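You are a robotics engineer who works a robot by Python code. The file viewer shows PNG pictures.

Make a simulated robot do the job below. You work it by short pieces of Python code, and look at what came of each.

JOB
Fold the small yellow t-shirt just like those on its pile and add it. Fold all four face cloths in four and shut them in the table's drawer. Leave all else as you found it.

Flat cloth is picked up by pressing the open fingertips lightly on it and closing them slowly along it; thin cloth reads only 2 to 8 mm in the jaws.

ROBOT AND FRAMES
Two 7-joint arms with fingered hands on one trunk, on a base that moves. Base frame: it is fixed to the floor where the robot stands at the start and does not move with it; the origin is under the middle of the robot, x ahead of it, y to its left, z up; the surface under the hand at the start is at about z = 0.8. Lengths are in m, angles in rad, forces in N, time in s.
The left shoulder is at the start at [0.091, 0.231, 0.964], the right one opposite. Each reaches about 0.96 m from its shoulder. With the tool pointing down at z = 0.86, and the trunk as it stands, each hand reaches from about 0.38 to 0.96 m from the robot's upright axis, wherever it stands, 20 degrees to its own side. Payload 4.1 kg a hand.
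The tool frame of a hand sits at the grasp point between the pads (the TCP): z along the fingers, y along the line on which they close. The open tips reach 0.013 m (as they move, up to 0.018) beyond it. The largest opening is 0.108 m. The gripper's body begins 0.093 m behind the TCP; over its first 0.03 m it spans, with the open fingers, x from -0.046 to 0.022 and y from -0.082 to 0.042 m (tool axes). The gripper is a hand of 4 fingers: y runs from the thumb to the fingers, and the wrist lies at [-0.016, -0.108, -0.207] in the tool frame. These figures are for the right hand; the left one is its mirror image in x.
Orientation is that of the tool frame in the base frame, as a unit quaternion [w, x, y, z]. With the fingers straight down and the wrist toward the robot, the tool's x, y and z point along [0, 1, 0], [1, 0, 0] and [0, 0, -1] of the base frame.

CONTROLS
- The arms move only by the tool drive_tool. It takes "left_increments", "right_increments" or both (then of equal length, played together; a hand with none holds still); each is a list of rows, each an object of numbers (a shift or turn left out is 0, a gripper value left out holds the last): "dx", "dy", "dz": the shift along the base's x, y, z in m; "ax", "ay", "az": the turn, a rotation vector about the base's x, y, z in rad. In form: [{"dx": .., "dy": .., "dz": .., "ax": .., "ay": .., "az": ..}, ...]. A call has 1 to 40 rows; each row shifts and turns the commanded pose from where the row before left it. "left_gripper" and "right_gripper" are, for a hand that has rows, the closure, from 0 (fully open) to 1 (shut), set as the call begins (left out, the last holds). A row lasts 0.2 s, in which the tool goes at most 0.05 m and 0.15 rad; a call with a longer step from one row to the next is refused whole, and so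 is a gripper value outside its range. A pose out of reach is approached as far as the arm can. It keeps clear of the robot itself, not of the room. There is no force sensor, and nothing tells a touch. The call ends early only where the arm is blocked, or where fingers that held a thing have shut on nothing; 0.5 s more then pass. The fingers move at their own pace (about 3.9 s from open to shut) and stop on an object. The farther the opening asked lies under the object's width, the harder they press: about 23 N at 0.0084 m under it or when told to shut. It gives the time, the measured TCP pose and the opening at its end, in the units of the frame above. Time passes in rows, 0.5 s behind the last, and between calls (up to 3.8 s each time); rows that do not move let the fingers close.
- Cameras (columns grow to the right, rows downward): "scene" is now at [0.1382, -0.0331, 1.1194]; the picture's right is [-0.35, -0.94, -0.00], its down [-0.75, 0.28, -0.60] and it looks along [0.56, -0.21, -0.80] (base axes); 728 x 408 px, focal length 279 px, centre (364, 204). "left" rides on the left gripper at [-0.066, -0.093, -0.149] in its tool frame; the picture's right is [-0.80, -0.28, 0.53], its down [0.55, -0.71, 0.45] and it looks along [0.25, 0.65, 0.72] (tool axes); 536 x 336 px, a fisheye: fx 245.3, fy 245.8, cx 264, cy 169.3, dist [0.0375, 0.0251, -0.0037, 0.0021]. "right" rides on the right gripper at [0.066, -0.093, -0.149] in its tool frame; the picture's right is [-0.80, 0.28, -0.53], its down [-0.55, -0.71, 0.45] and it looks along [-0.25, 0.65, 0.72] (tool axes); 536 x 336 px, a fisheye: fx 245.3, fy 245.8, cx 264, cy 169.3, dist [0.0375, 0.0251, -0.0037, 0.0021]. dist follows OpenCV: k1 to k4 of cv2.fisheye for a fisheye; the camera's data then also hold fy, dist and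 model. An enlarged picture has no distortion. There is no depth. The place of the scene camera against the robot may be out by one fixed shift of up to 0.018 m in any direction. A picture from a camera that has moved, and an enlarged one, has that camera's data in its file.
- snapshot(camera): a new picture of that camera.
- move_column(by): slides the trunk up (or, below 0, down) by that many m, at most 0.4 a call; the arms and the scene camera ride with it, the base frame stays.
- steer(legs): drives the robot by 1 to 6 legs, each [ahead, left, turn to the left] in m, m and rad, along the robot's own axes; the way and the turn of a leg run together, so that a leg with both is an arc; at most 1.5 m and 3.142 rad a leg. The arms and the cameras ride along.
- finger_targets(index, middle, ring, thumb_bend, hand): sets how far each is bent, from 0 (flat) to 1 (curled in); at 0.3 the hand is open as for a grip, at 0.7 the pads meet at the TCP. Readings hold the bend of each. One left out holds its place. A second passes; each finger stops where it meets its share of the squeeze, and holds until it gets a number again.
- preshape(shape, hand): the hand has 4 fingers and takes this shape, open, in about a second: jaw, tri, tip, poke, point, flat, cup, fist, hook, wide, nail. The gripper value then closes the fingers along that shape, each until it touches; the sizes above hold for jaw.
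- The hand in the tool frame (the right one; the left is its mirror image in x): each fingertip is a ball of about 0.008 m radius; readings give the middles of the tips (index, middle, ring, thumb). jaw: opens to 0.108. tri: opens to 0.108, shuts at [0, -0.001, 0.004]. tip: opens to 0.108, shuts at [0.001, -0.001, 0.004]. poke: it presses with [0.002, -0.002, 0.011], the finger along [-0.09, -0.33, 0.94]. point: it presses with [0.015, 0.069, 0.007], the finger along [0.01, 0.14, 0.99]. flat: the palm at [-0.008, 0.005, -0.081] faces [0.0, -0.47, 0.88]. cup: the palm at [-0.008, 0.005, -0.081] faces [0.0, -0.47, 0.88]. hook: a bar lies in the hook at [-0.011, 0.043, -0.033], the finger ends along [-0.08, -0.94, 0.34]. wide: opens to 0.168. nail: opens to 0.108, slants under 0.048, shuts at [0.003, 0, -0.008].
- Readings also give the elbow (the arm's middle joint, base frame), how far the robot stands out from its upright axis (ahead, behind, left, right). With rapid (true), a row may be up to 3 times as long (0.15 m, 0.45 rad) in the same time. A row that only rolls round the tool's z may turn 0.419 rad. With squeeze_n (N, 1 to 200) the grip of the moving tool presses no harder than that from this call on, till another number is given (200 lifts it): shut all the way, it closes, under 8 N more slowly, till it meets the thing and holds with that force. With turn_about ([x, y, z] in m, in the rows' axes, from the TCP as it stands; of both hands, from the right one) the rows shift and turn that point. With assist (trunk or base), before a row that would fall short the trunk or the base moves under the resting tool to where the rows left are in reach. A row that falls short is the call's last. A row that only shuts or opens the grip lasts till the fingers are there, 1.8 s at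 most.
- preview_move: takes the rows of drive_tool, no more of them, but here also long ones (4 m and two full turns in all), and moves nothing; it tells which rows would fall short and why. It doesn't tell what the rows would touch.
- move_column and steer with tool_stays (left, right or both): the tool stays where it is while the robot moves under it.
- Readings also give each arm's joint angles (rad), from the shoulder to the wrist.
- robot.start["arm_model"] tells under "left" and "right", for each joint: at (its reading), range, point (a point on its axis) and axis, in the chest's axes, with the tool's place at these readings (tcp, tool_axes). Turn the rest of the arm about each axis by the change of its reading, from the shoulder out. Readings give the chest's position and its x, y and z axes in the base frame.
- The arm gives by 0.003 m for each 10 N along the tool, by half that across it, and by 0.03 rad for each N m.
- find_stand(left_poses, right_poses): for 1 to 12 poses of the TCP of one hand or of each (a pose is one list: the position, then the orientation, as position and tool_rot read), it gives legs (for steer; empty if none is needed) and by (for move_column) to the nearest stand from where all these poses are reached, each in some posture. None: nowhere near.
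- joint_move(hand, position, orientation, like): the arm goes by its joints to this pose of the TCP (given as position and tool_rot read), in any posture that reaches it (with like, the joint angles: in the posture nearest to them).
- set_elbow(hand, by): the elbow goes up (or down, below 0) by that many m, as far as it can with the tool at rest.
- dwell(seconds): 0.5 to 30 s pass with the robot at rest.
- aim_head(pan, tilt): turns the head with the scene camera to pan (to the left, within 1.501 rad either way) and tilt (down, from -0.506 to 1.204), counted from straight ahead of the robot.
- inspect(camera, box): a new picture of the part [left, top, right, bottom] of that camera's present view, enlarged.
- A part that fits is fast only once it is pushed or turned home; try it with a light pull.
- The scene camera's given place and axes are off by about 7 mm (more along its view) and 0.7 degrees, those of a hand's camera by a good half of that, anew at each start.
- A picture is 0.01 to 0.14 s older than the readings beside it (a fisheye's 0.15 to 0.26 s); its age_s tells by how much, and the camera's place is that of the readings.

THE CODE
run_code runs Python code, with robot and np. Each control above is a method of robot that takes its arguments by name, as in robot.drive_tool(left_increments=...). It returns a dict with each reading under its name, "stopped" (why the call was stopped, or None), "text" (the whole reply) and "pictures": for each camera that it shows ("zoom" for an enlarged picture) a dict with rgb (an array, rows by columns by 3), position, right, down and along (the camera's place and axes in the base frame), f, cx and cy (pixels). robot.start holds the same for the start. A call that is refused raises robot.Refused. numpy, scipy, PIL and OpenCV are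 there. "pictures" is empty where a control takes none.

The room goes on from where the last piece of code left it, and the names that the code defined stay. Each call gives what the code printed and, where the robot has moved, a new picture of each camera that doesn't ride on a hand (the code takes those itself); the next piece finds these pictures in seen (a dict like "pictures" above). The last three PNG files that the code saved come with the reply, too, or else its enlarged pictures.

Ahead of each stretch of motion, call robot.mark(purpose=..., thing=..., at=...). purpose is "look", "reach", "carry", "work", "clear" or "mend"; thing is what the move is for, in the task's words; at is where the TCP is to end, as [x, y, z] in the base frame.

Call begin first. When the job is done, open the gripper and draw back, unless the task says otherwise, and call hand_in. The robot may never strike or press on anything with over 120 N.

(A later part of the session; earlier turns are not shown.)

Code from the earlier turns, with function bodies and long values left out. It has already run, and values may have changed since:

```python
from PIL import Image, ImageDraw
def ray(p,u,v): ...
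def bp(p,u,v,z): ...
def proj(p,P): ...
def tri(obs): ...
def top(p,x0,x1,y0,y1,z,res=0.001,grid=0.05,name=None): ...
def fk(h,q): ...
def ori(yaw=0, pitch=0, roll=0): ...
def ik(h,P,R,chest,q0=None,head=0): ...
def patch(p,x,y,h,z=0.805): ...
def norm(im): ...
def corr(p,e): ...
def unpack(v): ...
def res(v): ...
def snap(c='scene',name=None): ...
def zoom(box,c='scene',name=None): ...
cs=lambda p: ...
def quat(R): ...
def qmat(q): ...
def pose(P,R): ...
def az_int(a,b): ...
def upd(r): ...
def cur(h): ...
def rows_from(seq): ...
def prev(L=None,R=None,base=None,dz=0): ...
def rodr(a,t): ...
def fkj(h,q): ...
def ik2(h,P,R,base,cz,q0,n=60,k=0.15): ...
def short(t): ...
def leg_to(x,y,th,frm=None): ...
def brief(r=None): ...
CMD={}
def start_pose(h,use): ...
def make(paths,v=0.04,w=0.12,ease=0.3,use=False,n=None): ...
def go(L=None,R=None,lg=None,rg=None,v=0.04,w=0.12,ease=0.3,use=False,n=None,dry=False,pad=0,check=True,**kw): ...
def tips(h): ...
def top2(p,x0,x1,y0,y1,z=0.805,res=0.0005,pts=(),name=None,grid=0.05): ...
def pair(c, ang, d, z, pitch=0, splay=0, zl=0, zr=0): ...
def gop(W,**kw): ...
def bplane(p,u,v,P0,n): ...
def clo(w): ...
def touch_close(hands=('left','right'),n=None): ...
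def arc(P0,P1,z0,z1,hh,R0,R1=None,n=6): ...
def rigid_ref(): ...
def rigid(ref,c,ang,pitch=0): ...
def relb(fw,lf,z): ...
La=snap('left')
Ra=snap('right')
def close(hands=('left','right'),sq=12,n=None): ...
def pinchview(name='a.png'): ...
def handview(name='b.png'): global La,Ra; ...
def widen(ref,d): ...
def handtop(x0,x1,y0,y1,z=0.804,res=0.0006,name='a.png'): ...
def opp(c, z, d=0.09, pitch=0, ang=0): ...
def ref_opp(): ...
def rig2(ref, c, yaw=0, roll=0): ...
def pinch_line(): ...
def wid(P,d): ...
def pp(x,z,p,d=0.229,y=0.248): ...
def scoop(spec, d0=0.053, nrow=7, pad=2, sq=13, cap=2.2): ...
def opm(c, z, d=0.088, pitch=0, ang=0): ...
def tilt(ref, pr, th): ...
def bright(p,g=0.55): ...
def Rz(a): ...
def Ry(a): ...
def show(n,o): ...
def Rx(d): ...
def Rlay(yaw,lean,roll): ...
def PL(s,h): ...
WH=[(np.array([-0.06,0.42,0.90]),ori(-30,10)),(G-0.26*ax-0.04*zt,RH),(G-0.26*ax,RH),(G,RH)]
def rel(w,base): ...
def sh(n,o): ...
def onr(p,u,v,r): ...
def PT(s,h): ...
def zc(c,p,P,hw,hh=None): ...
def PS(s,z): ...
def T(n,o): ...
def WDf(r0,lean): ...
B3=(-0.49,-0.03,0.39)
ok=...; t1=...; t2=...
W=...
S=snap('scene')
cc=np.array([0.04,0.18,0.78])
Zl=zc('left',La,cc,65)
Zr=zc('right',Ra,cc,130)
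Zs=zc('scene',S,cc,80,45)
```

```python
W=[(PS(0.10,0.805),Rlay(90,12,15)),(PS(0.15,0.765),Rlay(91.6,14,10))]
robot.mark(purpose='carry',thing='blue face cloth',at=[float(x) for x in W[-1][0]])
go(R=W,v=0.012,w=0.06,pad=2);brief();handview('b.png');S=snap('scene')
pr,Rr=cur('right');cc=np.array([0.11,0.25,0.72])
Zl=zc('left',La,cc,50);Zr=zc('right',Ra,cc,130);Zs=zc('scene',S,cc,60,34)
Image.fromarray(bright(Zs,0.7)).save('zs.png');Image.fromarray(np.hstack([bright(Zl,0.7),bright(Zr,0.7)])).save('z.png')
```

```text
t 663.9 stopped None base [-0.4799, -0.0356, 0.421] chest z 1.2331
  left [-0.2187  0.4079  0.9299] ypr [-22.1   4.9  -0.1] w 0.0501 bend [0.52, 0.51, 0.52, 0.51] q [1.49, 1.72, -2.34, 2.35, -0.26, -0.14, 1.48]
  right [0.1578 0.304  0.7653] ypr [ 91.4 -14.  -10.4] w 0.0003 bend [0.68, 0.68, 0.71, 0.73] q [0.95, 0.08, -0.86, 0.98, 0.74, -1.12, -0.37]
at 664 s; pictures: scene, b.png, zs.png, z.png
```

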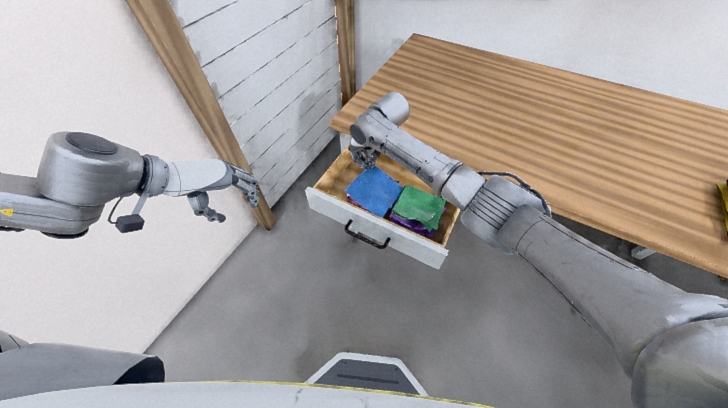

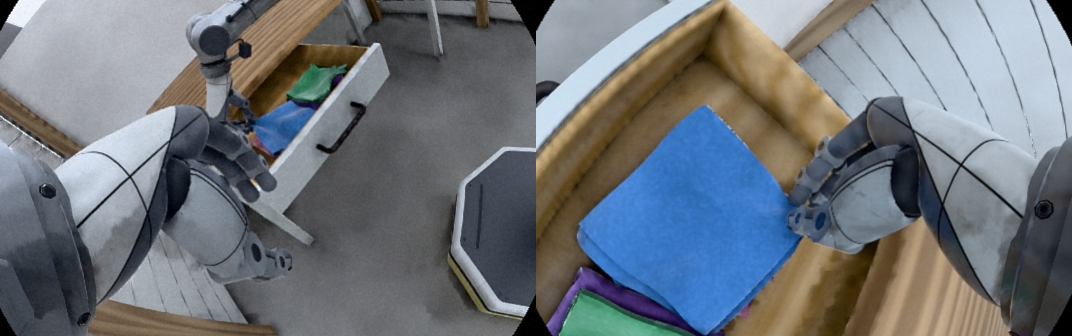

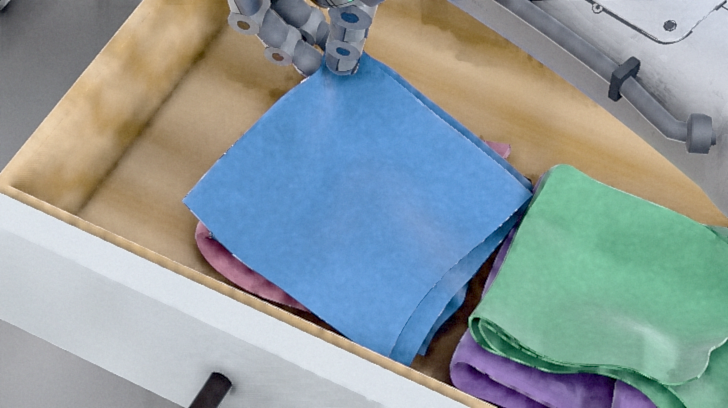

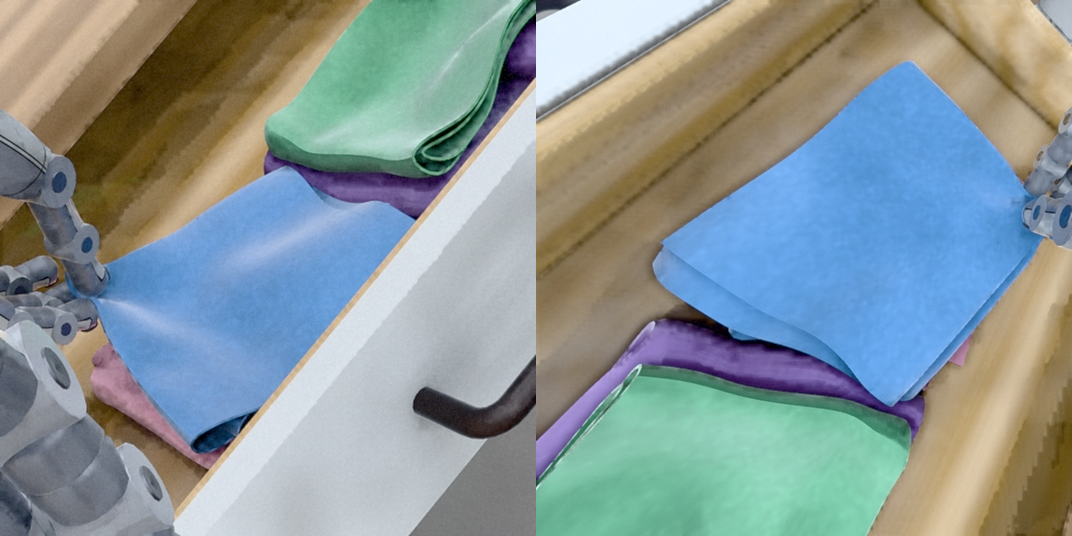

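```python
Zr1=zoom([35,205,135,305],'right');Zs1=zoom([368,192,404,222],'scene')
Image.fromarray(bright(Zr1,0.55)).save('z.png');Image.fromarray(bright(Zs1,0.55)).save('zs.png')
for n,(u,v) in dict(A=(128,243),B=(117,268),bump=(197,333),tube=(358,403),f2=(372,62)).items():
    d=ray(Zr,u,v);o=np.array(Zr['position']);print(n,(o+d*(0.712-o[2])/d[2]).round(3))
```

```text
A [0.035 0.206 0.712]
B [0.04  0.196 0.712]
bump [0.08  0.187 0.712]
tube [0.166 0.185 0.712]
f2 [0.05  0.346 0.712]
at 664 s; pictures: z.png, zs.png
```

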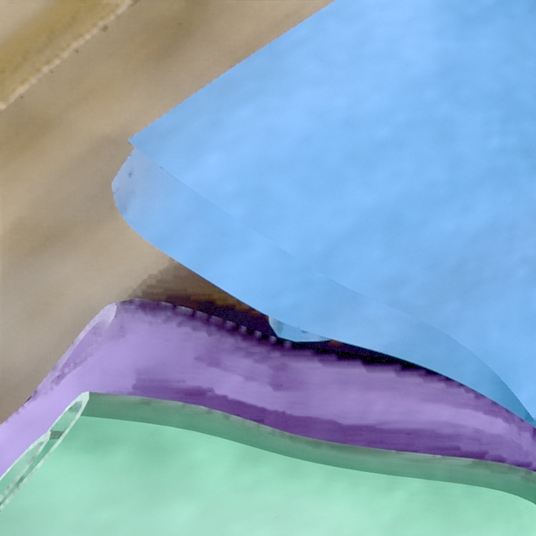

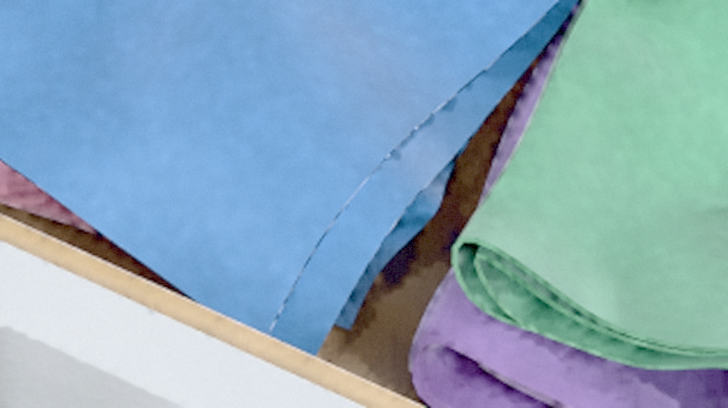

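```python
WR=[(PS(0.115,0.83),Rlay(91,10,18)),(PS(0.06,0.90),Rlay(90,3,30)),(np.array([0.085,0.22,0.99]),Rlay(90,0,35))]
WL=[(np.array([-0.15,0.44,0.92]),ori(-35,10)),(np.array([-0.05,0.45,0.90]),ori(-55,20)),(np.array([0.06,0.42,0.88]),ori(-75,30))]
go(L=WL,R=WR,v=0.02,w=0.08,dry=True)
robot.mark(purpose='mend',thing='blue face cloth',at=[0.085,0.22,0.99])
go(L=WL,R=WR,v=0.02,w=0.08,pad=3);brief();handview('b.png');S=snap('scene')
pr,Rr=cur('right');cc=pr+[0,0,-0.13]
Zl=zc('left',La,cc,60);Zr=zc('right',Ra,cc,110);Zs=zc('scene',S,cc,60,40)
Image.fromarray(bright(Zs,0.7)).save('zs.png');Image.fromarray(np.hstack([bright(Zl,0.6),bright(Zr,0.6)])).save('z.png')
```

```text
17 rows: every row is in reach
t 669.2 stopped None base [-0.4799, -0.0356, 0.421] chest z 1.2331
  left [0.0604 0.4201 0.8797] ypr [-74.9  30.2  -0. ] w 0.0501 bend [0.52, 0.51, 0.52, 0.51] q [1.14, 0.75, -1.79, 0.72, 0.04, 1.39, 0.97]
  right [0.0849 0.2201 0.9898] ypr [ 90.3  -0.3 -34.9] w 0.0003 bend [0.68, 0.68, 0.71, 0.73] q [0.76, 0.36, -0.83, 2.09, 0.3, -1.52, -0.09]
at 669 s; pictures: scene, b.png, zs.png, z.png
```

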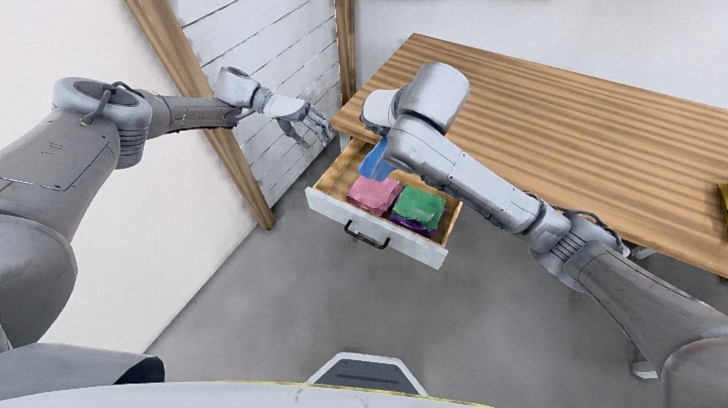

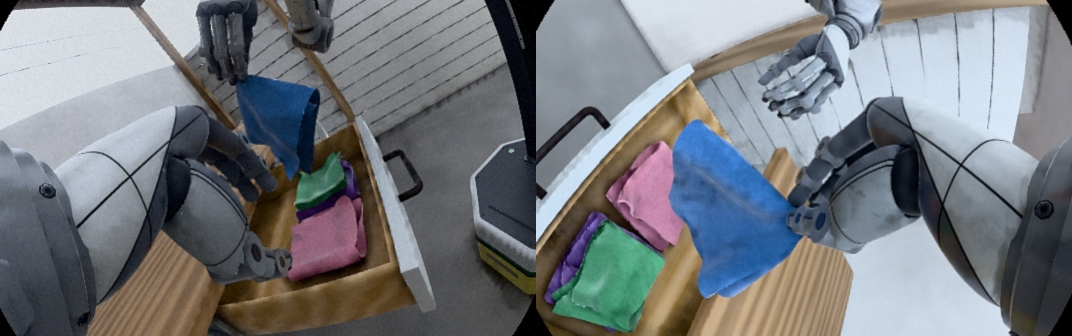

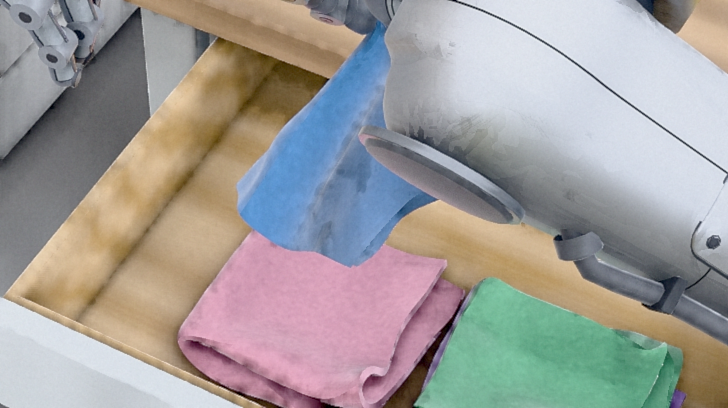

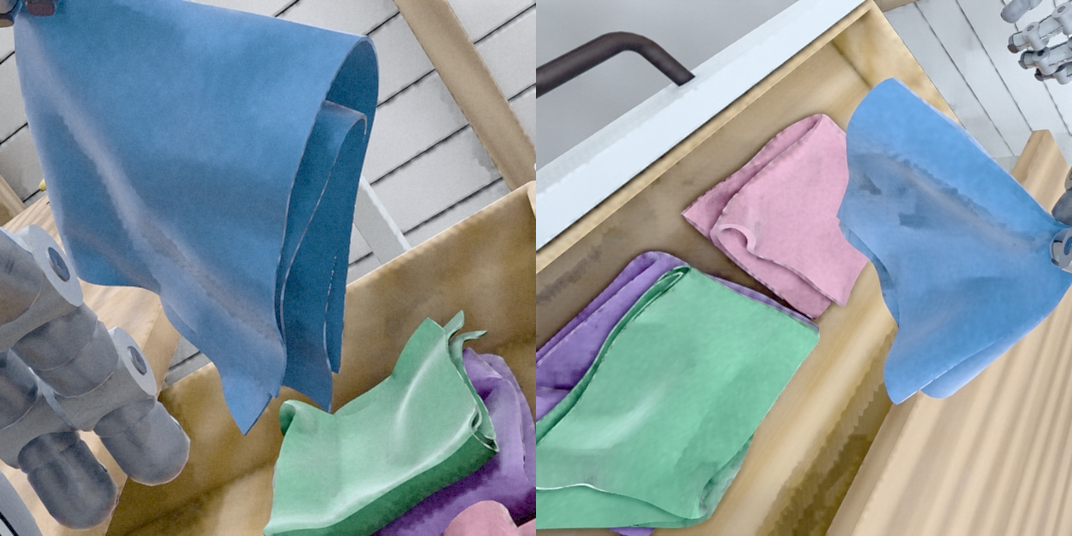

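```python
Zl1=zoom([258,135,318,190],'left');Zl2=zoom([280,180,380,285],'left');Zr1=zoom([55,130,165,260],'right')
Image.fromarray(bright(Zl1,0.5)).save('z.png');Image.fromarray(np.hstack([bright(Zl2,0.7),bright(Zr1,0.8)])).save('z2.png')
```

```text
at 669 s; pictures: z.png, z2.png
```

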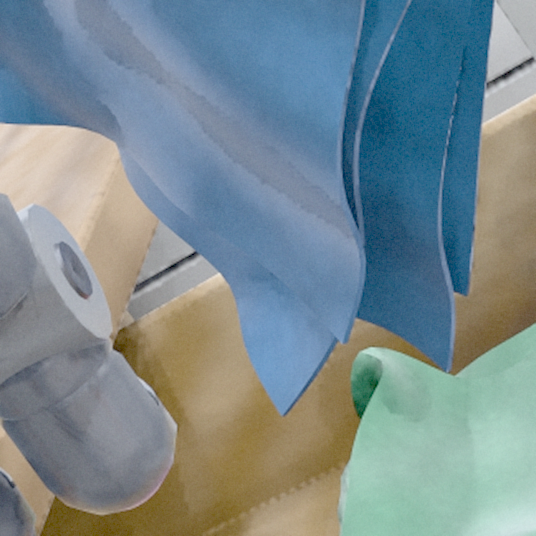

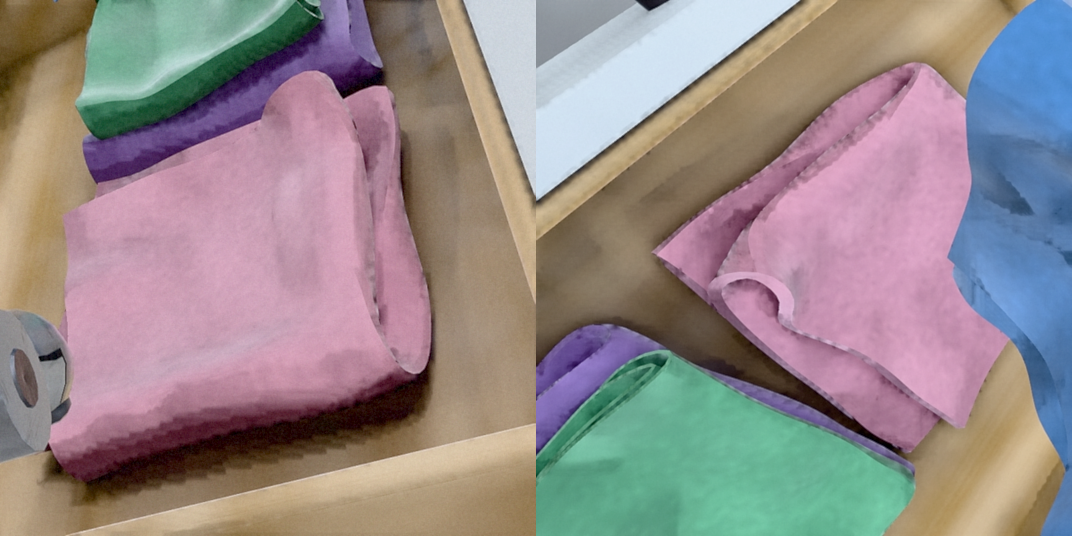

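```python
pr,Rr=cur('right');print(La['position'])
def sph(p,u,v,r,near=None):
    o=np.array(p['position']);d=ray(p,u,v);b=(o-pr)@d;c=(o-pr)@(o-pr)-r*r;q=b*b-c
    return [(o+t*d-pr).round(3) for t in(-b-np.sqrt(max(q,0)),-b+np.sqrt(max(q,0)))],round(float(np.sqrt((o-pr)@(o-pr)-b*b)),3)
for n,(u,v) in dict(D=(345,343),C=(285,415),B=(450,373),A=(467,294)).items(): print(n,sph(Zl1,u,v,0.174))
for n,(u,v) in dict(outer=(368,40),inner=(362,116),tubeCD=(75,283)).items(): print(n,sph(Zl,u,v,0.113))
X,e=tri([(Zl1,467,294),(Zr,302,218)]);print('A',(X-pr).round(3),e)
X,e=tri([(Zl,368,40),(Zr,350,80)]);print('outer',(X-pr).round(3),e)
X,e=tri([(Zl,75,283),(Zr,405,398)]);print('tube',(X-pr).round(3),e)
```

```text
[-0.04091692  0.55447609  0.96535264]
D ([array([-0.032,  0.123, -0.119]), array([ 0.021,  0.002, -0.173])], 0.159)
C ([array([-0.018,  0.119, -0.126]), array([ 0.029,  0.025, -0.17 ])], 0.164)
B ([array([-0.03 ,  0.096, -0.142]), array([-0.009,  0.042, -0.169])], 0.171)
A ([array([-0.045,  0.112, -0.125]), array([-0.006,  0.005, -0.174])], 0.163)
outer ([array([-0.08 ,  0.027, -0.075]), array([-0.072, -0.024, -0.084])], 0.11)
inner ([array([-0.063,  0.009, -0.097]), array([-0.063,  0.009, -0.097])], 0.116)
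tubeCD ([array([ 0.014,  0.082, -0.077]), array([ 0.062, -0.004, -0.095])], 0.101)
A [-0.006  0.007 -0.172] [array([-4.7,  0.6]), array([-1.2, -0.6])]
outer [-0.08   0.03  -0.075] [array([-0.3,  0.2]), array([-0.1, -0.1])]
tube [ 0.09  -0.058 -0.107] [array([3.4, 0.9]), array([2.6, 0.4])]
at 669 s; pictures: none, as the robot has not moved
```

```python
T('bottom near-right',[(Zl2,388,88),(Zr1,117,253),])
T('arch top',[(Zl2,312,72),(Zr1,205,274),(Zs,374,367)])
T('arch near',[(Zl2,342,98),(Zr1,176,296),(Zs,360,395)])
T('arch far foot',[(Zl2,260,120),(Zr1,255,325),(Zs,390,372)])
T('top far-right',[(Zl2,65,214),(Zr1,428,428),(Zs,446,260)])
T('apex',[(Zl2,418,372),(Zr1,382,64),(Zs,180,340)])
Image.fromarray(np.hstack([top2(Zl2,0.0,0.25,0.13,0.38,z=0.708),top2(Zr1,0.0,0.25,0.13,0.38,z=0.708)])).save('a.png')
print(tips('left'))
```

```text
bottom near-right [0.047  0.204  0.7066] [array([0.6, 0. ]), array([0.8, 0.3])]
arch top [0.0701 0.2064 0.7323] [array([-13.9,  -5.4]), array([ 9.3, 13.9]), array([-13.4,  13.2])]
arch near [0.0681 0.2042 0.7129] [array([-14.2,  -0.9]), array([ 3.3, -7.6]), array([0.4, 7.9])]
arch far foot [0.0968 0.2035 0.7139] [array([-1. ,  0.6]), array([-11.2,   8.1]), array([-5.9, -4.2])]
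top far-right [0.1926 0.2111 0.7113] [array([-1.9,  0.2]), array([-5.6,  3.6]), array([-3. , -2.1])]
apex [0.0578 0.3269 0.7039] [array([-13.1,  -2.1]), array([-8.9,  1.9]), array([-6.1, -0.9])]
[[0.05999162 0.38902897 0.89176002]
 [0.07762121 0.39317526 0.89371599]
 [0.09459292 0.39975948 0.89663303]
 [0.05563559 0.4469151  0.86010942]]
at 669 s; pictures: a.png
```

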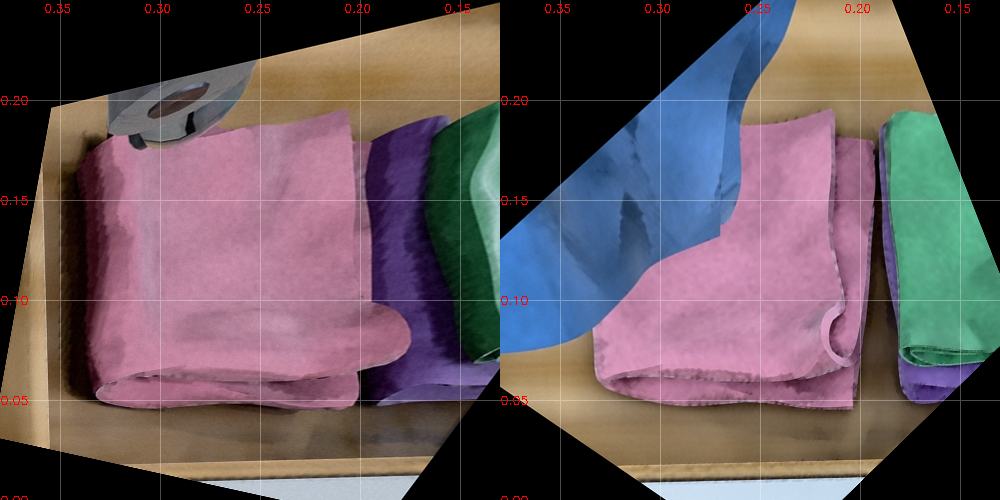

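```python
HP=[]
for x in(-0.037,0.018):
    for y,z in[(0.008,0.012),(0.05,-0.025),(0.058,-0.05),(0.05,-0.09)]: HP.append([x,y,z])
for y,z in[(-0.015,0.011),(-0.05,-0.03),(-0.075,-0.075)]:
    for x in(-0.02,0.012): HP.append([x,y,z])
for x in(-0.051,0.025):
    for y in(-0.082,0.042):
        for z in(-0.093,-0.14): HP.append([x,y,z])
HP+= [[0.085,-0.093,-0.135],[0.066,-0.11,-0.135]];HP=np.array(HP)
def clr(w):
    P=w[0]+HP@w[1].T
    dt=np.hypot(np.maximum(0.238-P[:,0],0),np.maximum(P[:,2]-0.802,0)).min()
    dp=np.hypot(np.maximum(np.maximum(P[:,0]-0.016,-0.02-P[:,0]),0),np.maximum(P[:,2]-0.766,0)).min()
    dl=np.hypot(np.maximum(0.395-P[:,1],0),np.maximum(P[:,2]-0.766,0)).min()
    g=P[P[:,1]<0.19];dg=(g[:,2].min()-0.74) if len(g) else 1
    return np.round([dt,dp,dl,dg],3)
WT=[(np.array([0.02,0.32,0.985]),Rlay(125,0,33)),(np.array([-0.058,0.385,0.94]),Rlay(155,0,30)),(np.array([-0.055,0.385,0.878]),Rlay(158,0,30)),(np.array([0.0,0.362,0.862]),Rlay(155,-3,30)),(np.array([0.055,0.318,0.84]),Rlay(148,-6,28)),(np.array([0.087,0.292,0.797]),Rlay(138,-10,25))]
WT2=[(np.array([0.117,0.267,0.767]),Rlay(128,-12,22)),(np.array([0.15,0.238,0.748]),Rlay(116,-12,18)),(np.array([0.172,0.22,0.734]),Rlay(106,-12,14))]
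for w in WT+WT2: print(w[0],clr(w))
WLb=[(np.array([-0.04,0.52,0.93]),ori(-62,20)),(np.array([-0.15,0.58,0.95]),ori(-52,10))]+[(np.array([-0.17,0.58,0.95]),ori(-50,10))]*4
go(L=WLb+WLb[-1:]*3,R=WT+WT2,v=0.02,dry=True)
```

```text
[0.02  0.32  0.985] [0.265 0.199 0.212 0.312]
[-0.058  0.385  0.94 ] [0.304 0.161 0.155 1.   ]
[-0.055  0.385  0.878] [0.27  0.099 0.094 1.   ]
[0.    0.362 0.862] [0.212 0.077 0.086 1.   ]
[0.055 0.318 0.84 ] [0.152 0.061 0.091 0.169]
[0.087 0.292 0.797] [0.108 0.057 0.079 0.115]
[0.117 0.267 0.767] [0.07  0.059 0.093 0.075]
[0.15  0.238 0.748] [0.04  0.091 0.111 0.022]
[0.172 0.22  0.734] [0.019 0.095 0.127 0.009]
39 rows: every row is in reach
at 669 s; pictures: scene
```

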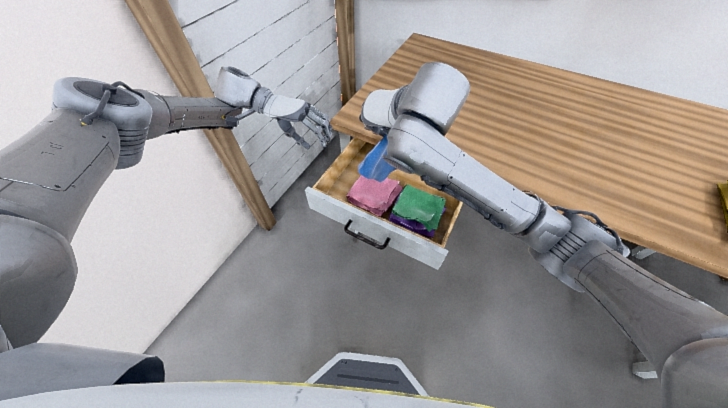

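```python
robot.mark(purpose='carry',thing='blue face cloth',at=[0.087,0.292,0.797])
go(L=WLb,R=WT,v=0.016,w=0.09,pad=2);brief();handview('b.png');S=snap('scene')
pr,Rr=cur('right');cc=np.array([0.04,0.33,0.77])
Zl=zc('left',La,cc,70);Zr=zc('right',Ra,cc,130);Zs=zc('scene',S,cc,70,40)
Image.fromarray(bright(Zs,0.7)).save('zs.png');Image.fromarray(np.hstack([bright(Zl,0.7),bright(Zr,0.7)])).save('z.png')
```

```text
t 678.8 stopped None base [-0.4799, -0.0356, 0.421] chest z 1.2331
  left [-0.1706  0.5794  0.9508] ypr [-50.   10.1   0.1] w 0.0501 bend [0.52, 0.51, 0.52, 0.51] q [1.18, 1.6, -1.83, 1.54, -0.23, 0.9, 1.19]
  right [0.0872 0.2917 0.7966] ypr [138.1   9.9 -25. ] w 0.0003 bend [0.68, 0.68, 0.71, 0.73] q [0.79, 0.35, -0.83, 1.41, 1.43, -0.96, -1.35]
at 679 s; pictures: scene, b.png, zs.png, z.png
```

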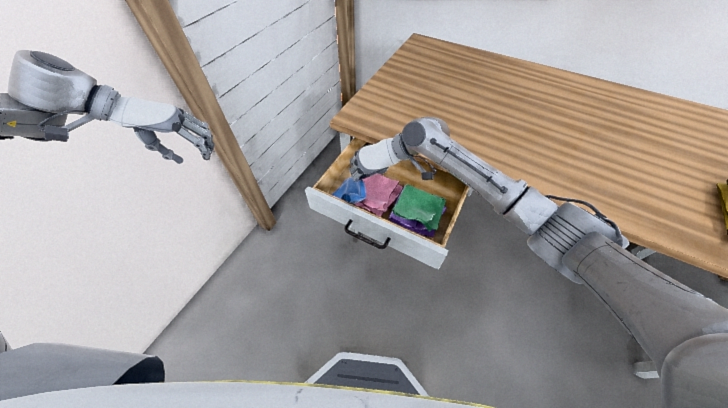

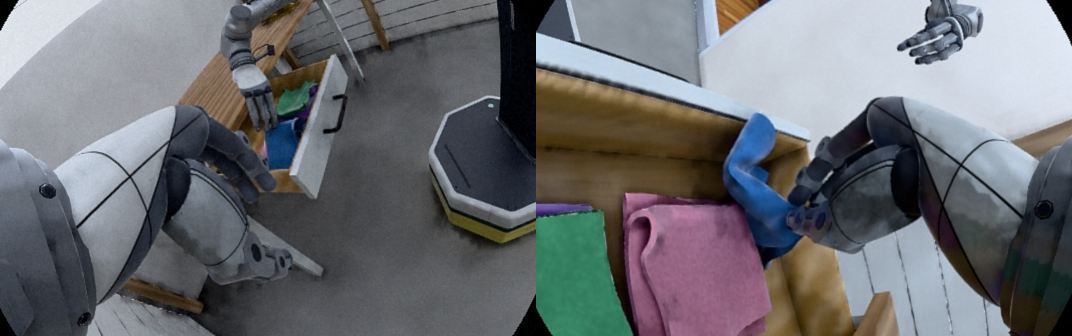

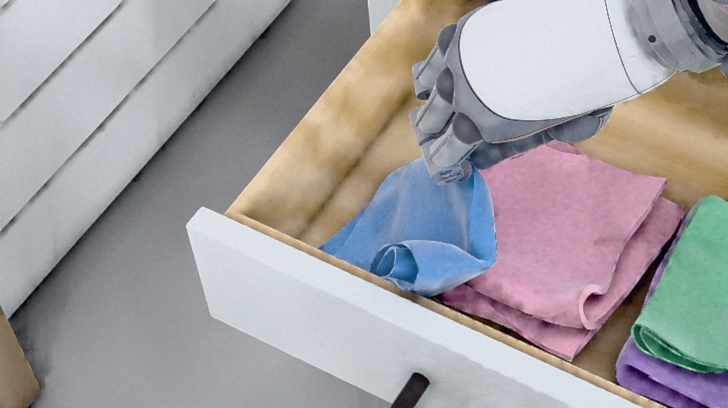

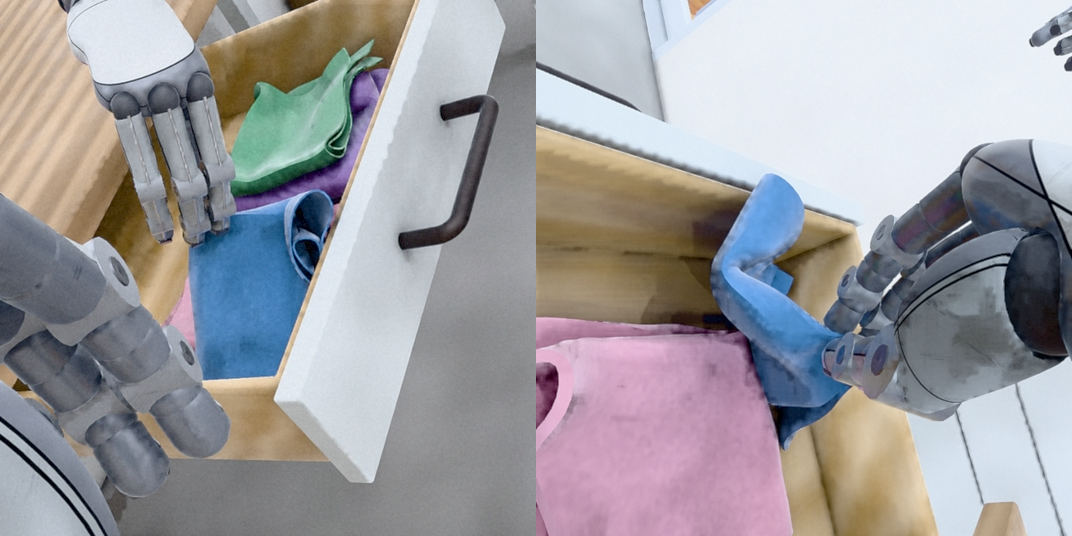

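```python
W=[(np.array([0.122,0.262,0.782]),Rlay(128,-12,22)),(np.array([0.16,0.228,0.762]),Rlay(114,-12,18))]
robot.mark(purpose='carry',thing='blue face cloth',at=[0.16,0.228,0.762])
go(R=W,v=0.011,w=0.06,pad=2);brief();handview('b.png');S=snap('scene')
pr,Rr=cur('right');cc=np.array([0.10,0.29,0.72])
Zl=zc('left',La,cc,50);Zr=zc('right',Ra,cc,130);Zs=zc('scene',S,cc,60,34)
Image.fromarray(bright(Zs,0.7)).save('zs.png');Image.fromarray(np.hstack([bright(Zl,0.7),bright(Zr,0.7)])).save('z.png')
```

```text
t 681.9 stopped None base [-0.4799, -0.0356, 0.421] chest z 1.2331
  left [-0.1707  0.5793  0.9508] ypr [-50.   10.1   0.1] w 0.0501 bend [0.52, 0.51, 0.52, 0.51] q [1.18, 1.6, -1.83, 1.54, -0.23, 0.9, 1.19]
  right [0.1601 0.2281 0.7626] ypr [114.1  12.3 -17.9] w 0.0003 bend [0.68, 0.68, 0.71, 0.73] q [0.7, 0.42, -0.76, 1.38, 1.29, -0.83, -1.06]
at 682 s; pictures: scene, b.png, zs.png, z.png
```

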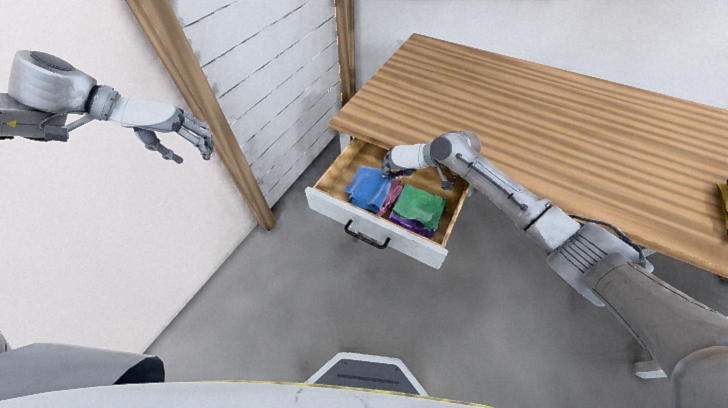

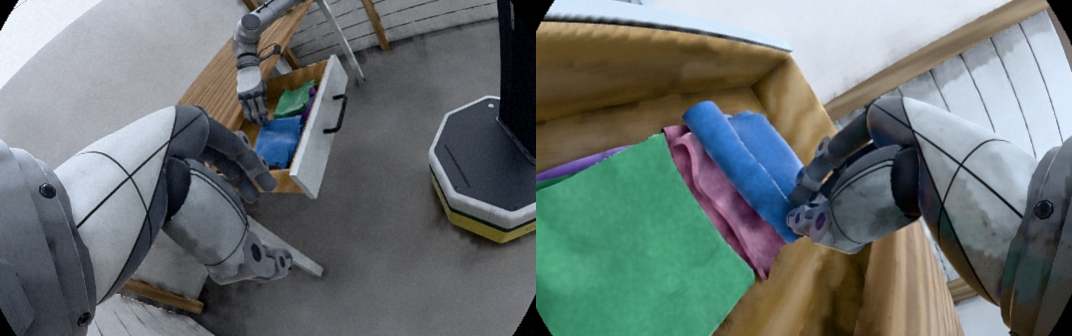

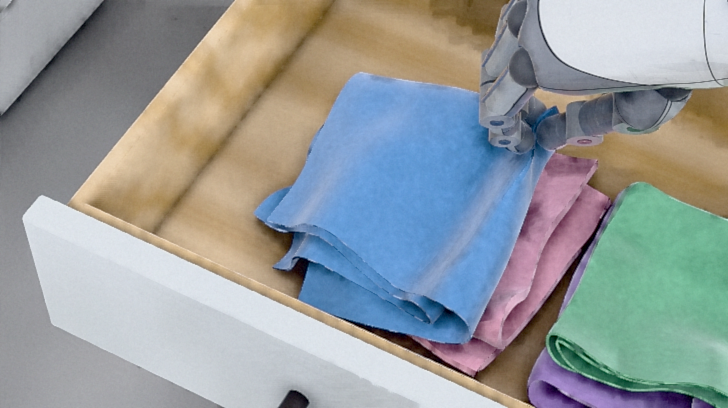

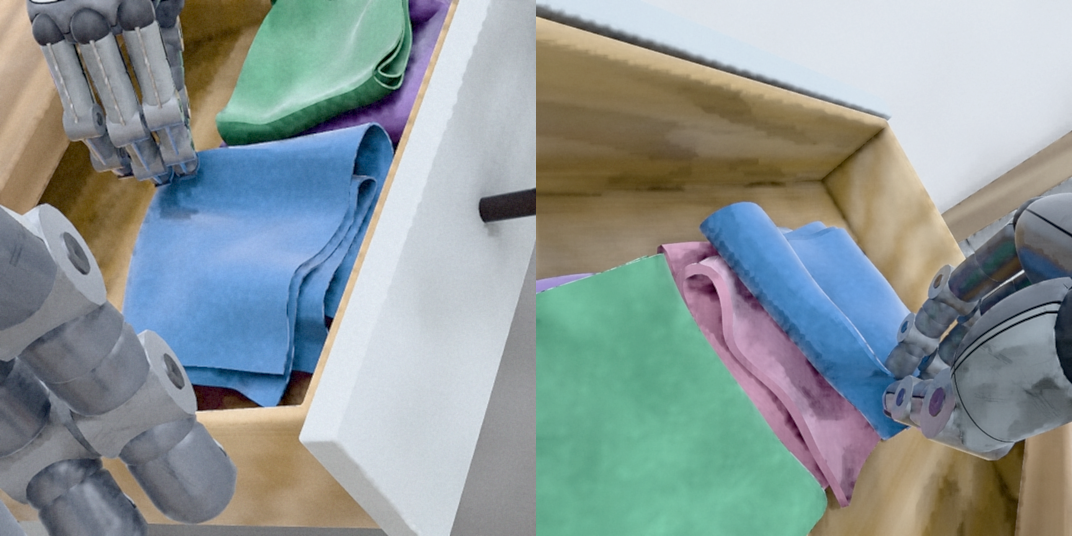

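```python
Zl=zoom([250,108,310,176],'left');Zs=zoom([338,160,410,220],'scene')
Image.fromarray(bright(Zl,0.6)).save('z.png');Image.fromarray(bright(Zs,0.6)).save('zs.png')
```

```text
at 682 s; pictures: z.png, zs.png
```

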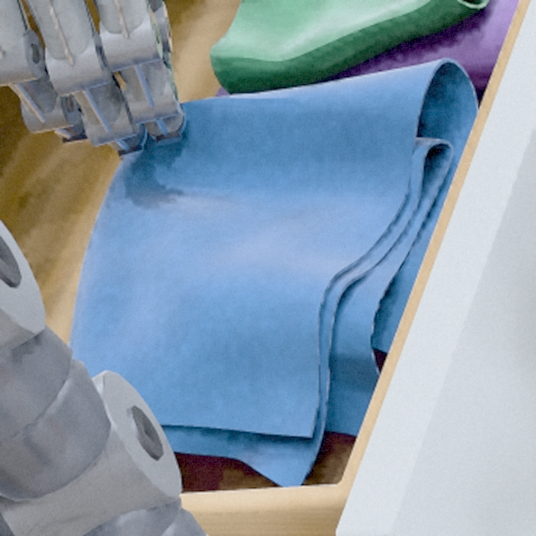

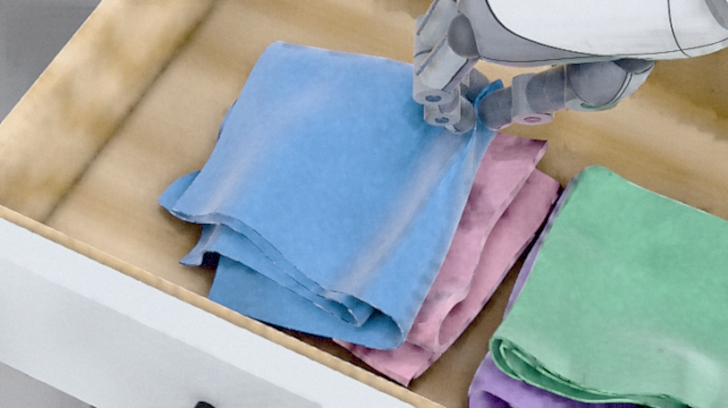

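```python
cD=T('D',[(Zl,312,437),(Zs,172,211)]);cC=T('C',[(Zl,303,487),(Zs,159,201)]);cB=T('B',[(Zl,358,435),(Zs,180,262)]);cA=T('A',[(Zl,388,353),(Zs,209,297)])
T('outer',[(Zl,455,60),(Zs,398,347)]);T('inner',[(Zl,447,143),(Zs,358,325)])
d=ray(Zs,277,42);o=np.array(Zs['position']);print('tube',(o+d*(0.715-o[2])/d[2]).round(3))
for n,a in dict(D=cD,C=cC,B=cB,A=cA).items(): print(n,[round(float(np.linalg.norm((a-b)[:2])),3) for b in(cD,cC,cB,cA)])
```

```text
D [0.076  0.3385 0.705 ] [array([2.9, 0.3]), array([ 0.5, -1.9])]
C [0.0825 0.3507 0.6952] [array([-1.1, -0.2]), array([-0.1,  0.8])]
B [0.0665 0.328  0.6899] [array([15.3,  1.6]), array([  2.2, -10.3])]
A [0.0543 0.3035 0.6996] [array([25.4,  2.3]), array([  3.7, -17.4])]
outer [0.0499 0.206  0.7319] [array([13.1,  1. ]), array([ 2.3, -9.8])]
inner [0.056  0.2291 0.7184] [array([4. , 0.3]), array([ 0.8, -2.9])]
tube [0.183 0.345 0.715]
D [0.0, 0.014, 0.014, 0.041]
C [0.014, 0.0, 0.028, 0.055]
B [0.014, 0.028, 0.0, 0.027]
A [0.041, 0.055, 0.027, 0.0]
at 682 s; pictures: none, as the robot has not moved
```

```python
HPL=HP*[-1,1,1]
def clrL(w):
    global HP
    s=HP;HP=HPL;o=clr(w);HP=s;return o
uD=np.array([np.cos(np.radians(-43.4)),np.sin(np.radians(-43.4)),0]);ez=np.array([0,0,1.])
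PG=np.array([0.09,0.30,0.885]);RLg=ori(45,0,-90)
WRu=[(np.array([0.135,0.255,0.84]),Rlay(125,-8,22)),(np.array([0.10,0.29,0.93]),Rlay(142,-3,28)),(PG+[0,0,0.15],Rlay(155,0,32))]
WLu=[(np.array([-0.14,0.54,0.94]),ori(-25,8,-25)),(np.array([-0.08,0.48,0.915]),ori(10,4,-58)),(PG-0.11*uD,RLg)]
def two(pl,lean,pitch,phi,d,yawR,leanR,rollR):
    pl=np.array(pl,float);f=np.radians(phi)
    return (pl,ori(45,pitch,-lean)),(pl+d*(np.cos(f)*uD+np.sin(f)*ez),Rlay(yawR,-leanR,rollR))
W2=[two(PG,90,0,90,0.15,155,0,32),two([0.082,0.31,0.85],58,0,68,0.149,148,15,28),two([0.078,0.315,0.79],30,-6,52,0.147,138,24,24),two([0.077,0.316,0.732],15,-12,42,0.142,128,24,22),two([0.077,0.316,0.729],8,-12,20,0.139,112,18,20),two([0.077,0.316,0.729],5,-12,3,0.136,100,12,16)]
for a,b in W2:
    A=a[0]+HPL@a[1].T;B=b[0]+HP@b[1].T
    print(b[0].round(3),clrL(a),clr(b),np.linalg.norm(A[:,None]-B[None],axis=2).min().round(3))
go(L=WLu+[w[0] for w in W2],R=WRu+[w[1] for w in W2],v=0.02,dry=True)
```

```text
[0.09  0.3   1.035] [0.138 0.068 0.068 1.   ] [0.256 0.257 0.268 0.364] 0.115
[0.123 0.272 0.988] [0.148 0.08  0.069 1.   ] [0.2   0.225 0.241 0.287] 0.107
[0.144 0.253 0.906] [0.121 0.042 0.026 1.   ] [0.118 0.167 0.183 0.193] 0.063
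[0.154 0.243 0.827] [0.11  0.011 0.    1.   ] [0.056 0.128 0.14  0.088] 0.039
[0.172 0.226 0.777] [0.106 0.013 0.002 1.   ] [0.033 0.112 0.139 0.044] 0.039
[0.176 0.223 0.736] [0.104 0.015 0.003 1.   ] [0.025 0.083 0.127 0.011] 0.032
48 rows: every row is in reach
at 682 s; pictures: scene
```

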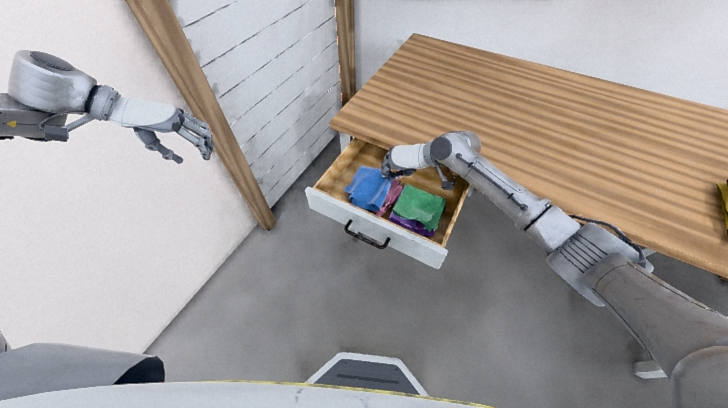

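```python
robot.mark(purpose='mend',thing='blue face cloth',at=[float(x) for x in PG-0.11*uD])
go(L=WLu,R=WRu,lg=clo(0.085),v=0.02,w=0.09,pad=4);brief();handview('b.png');S=snap('scene')
pr,Rr=cur('right');cc=pr+[0,0,-0.12]
Zl=zc('left',La,cc,100);Zr=zc('right',Ra,cc,110);Zs=zc('scene',S,pr+[0,0,-0.17],80,50)
Image.fromarray(bright(Zs,0.7)).save('zs.png');Image.fromarray(np.hstack([bright(Zl,0.6),bright(Zr,0.6)])).save('z.png')
```

```text
t 689.6 stopped None base [-0.4799, -0.0356, 0.421] chest z 1.2326
  left [0.0105 0.3761 0.8845] ypr [ 44.5   0.1 -90.3] w 0.0849 bend [0.39, 0.38, 0.39, 0.38] q [0.38, 0.98, -0.98, 1.91, 1.81, 0.44, 0.68]
  right [0.0898 0.3004 1.0345] ypr [ 1.548e+02  1.000e-01 -3.190e+01] w 0.0006 bend [0.68, 0.68, 0.71, 0.73] q [1.11, 0.47, -0.73, 1.64, 1.57, -1.26, -1.29]
at 690 s; pictures: scene, b.png, zs.png, z.png
```

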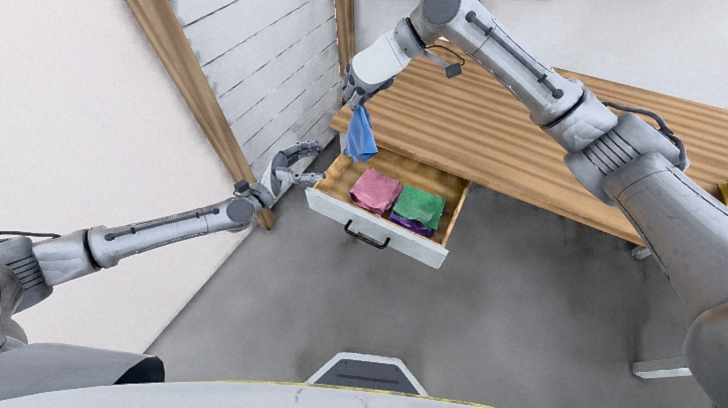

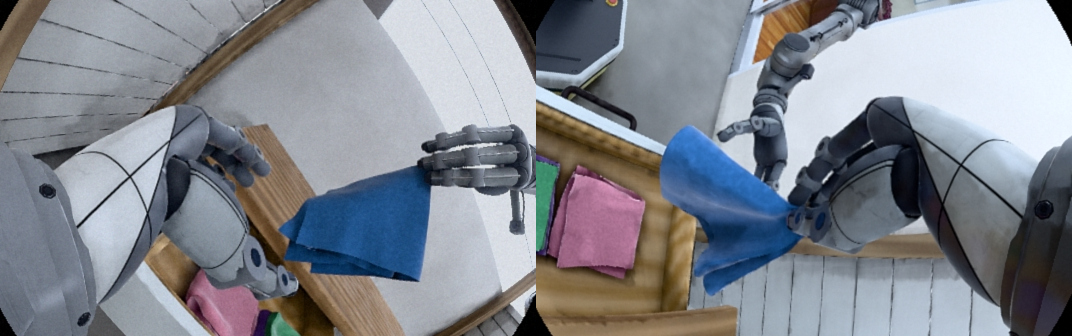

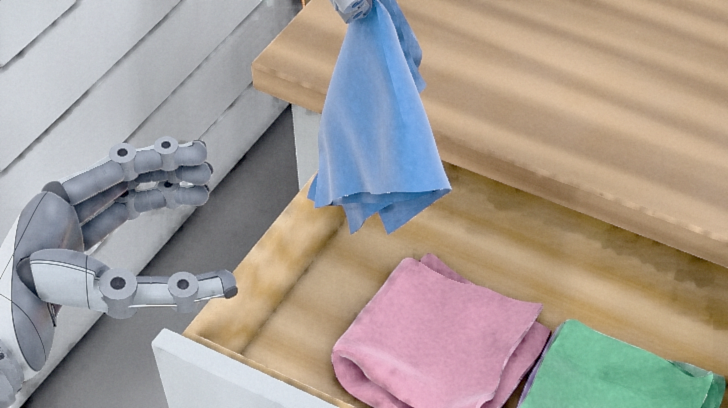

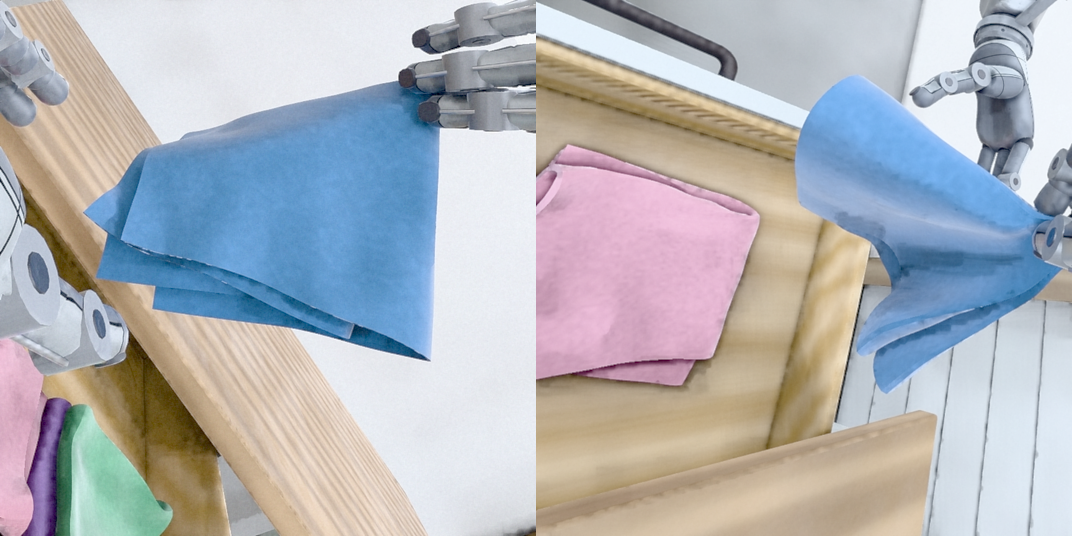

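```python
pl,Rl=cur('left')
def TL(n,o):
    X,e=tri(o);print(n,X.round(4),'tool',(Rl.T@(X-pl)).round(3),'r',np.linalg.norm(X-pr).round(3),e);return X
Zs2=zoom([338,135,388,170],'scene');Image.fromarray(bright(Zs2,0.6)).save('zs.png')
for a in[(308,197),(316,206)]:
    TL('D',[(Zl,121,238),(Zs,*a)]);TL('C',[(Zl,83,212),(Zs,*a)])
TL('B',[(Zl,96,277),(Zs,351,233)]);TL('A',[(Zl,152,308),(Zs,388,233)])
print('right TCP in left tool',(Rl.T@(pr-pl)).round(3))
Image.fromarray(top2(Ra,0.0,0.25,0.13,0.40,z=0.706)).save('a.png')
```

```text
D [0.0658 0.3293 0.8763] tool [0.009 0.007 0.072] r 0.163 [array([ 0.9, -3.3]), array([0.7, 2.5])]
C [0.0832 0.3425 0.8589] tool [0.026 0.028 0.075] r 0.181 [array([-0.9,  2.9]), array([-0.7, -2.4])]
D [0.0679 0.3258 0.8727] tool [0.012 0.006 0.076] r 0.165 [array([-1. ,  3.5]), array([-0.7, -2.7])]
C [0.0854 0.3392 0.8551] tool [0.03  0.028 0.079] r 0.184 [array([-2.6,  9.4]), array([-2.3, -7.5])]
B [0.0816 0.3083 0.8439] tool [0.041 0.003 0.098] r 0.191 [array([-0.9,  2.7]), array([-0.4, -2.2])]
A [0.0804 0.279  0.8605] tool [ 0.025 -0.018  0.118] r 0.176 [array([-0.7,  2.4]), array([-0.3, -2. ])]
right TCP in left tool [-0.149  0.004  0.11 ]
at 690 s; pictures: zs.png, a.png
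```

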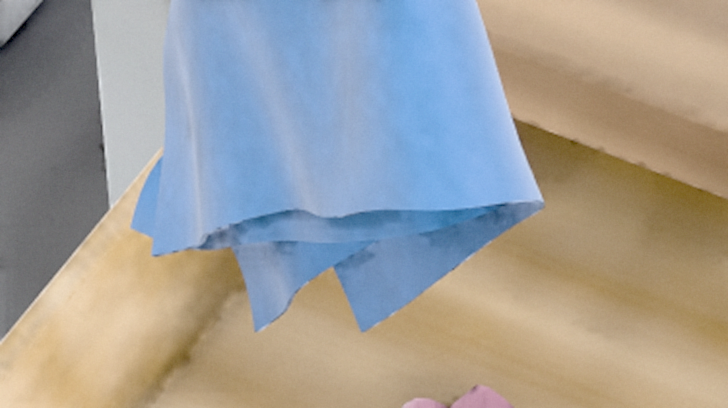

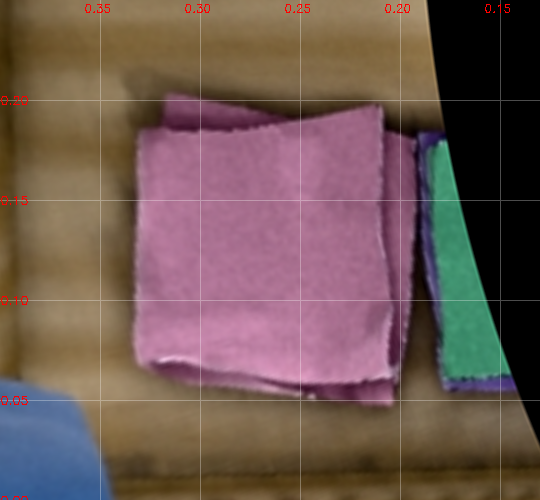

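```python
tg=np.array([0.09,0.318,0.885])
robot.mark(purpose='reach',thing='blue face cloth',at=[float(x) for x in tg])
go(L=[(tg-0.05*uD,RLg)],R=[(np.array([0.09,0.30,1.035]),Rlay(116,0,32))],v=0.012,w=0.07,pad=4);brief();handview('b.png');S=snap('scene')
pr,Rr=cur('right');pl,Rl=cur('left')
Zl=zc('left',La,pr+[0,0.015,-0.14],90);Zs=zc('scene',S,pr+[0,0.015,-0.15],40,25)
Image.fromarray(bright(Zs,0.6)).save('zs.png');Image.fromarray(bright(Zl,0.6)).save('z.png')
```

```text
t 693.3 stopped None base [-0.4799, -0.0356, 0.421] chest z 1.2326
  left [0.0538 0.352  0.8848] ypr [ 45.    0.  -89.8] w 0.0849 bend [0.39, 0.38, 0.39, 0.38] q [0.48, 0.9, -1.01, 1.85, 1.97, 0.45, 0.53]
  right [0.0896 0.301  1.0349] ypr [ 1.159e+02 -1.000e-01 -3.200e+01] w 0.0006 bend [0.68, 0.68, 0.71, 0.73] q [1.02, 0.43, -0.84, 1.9, 0.85, -1.23, -0.39]
at 693 s; pictures: scene, b.png, zs.png, z.png
```

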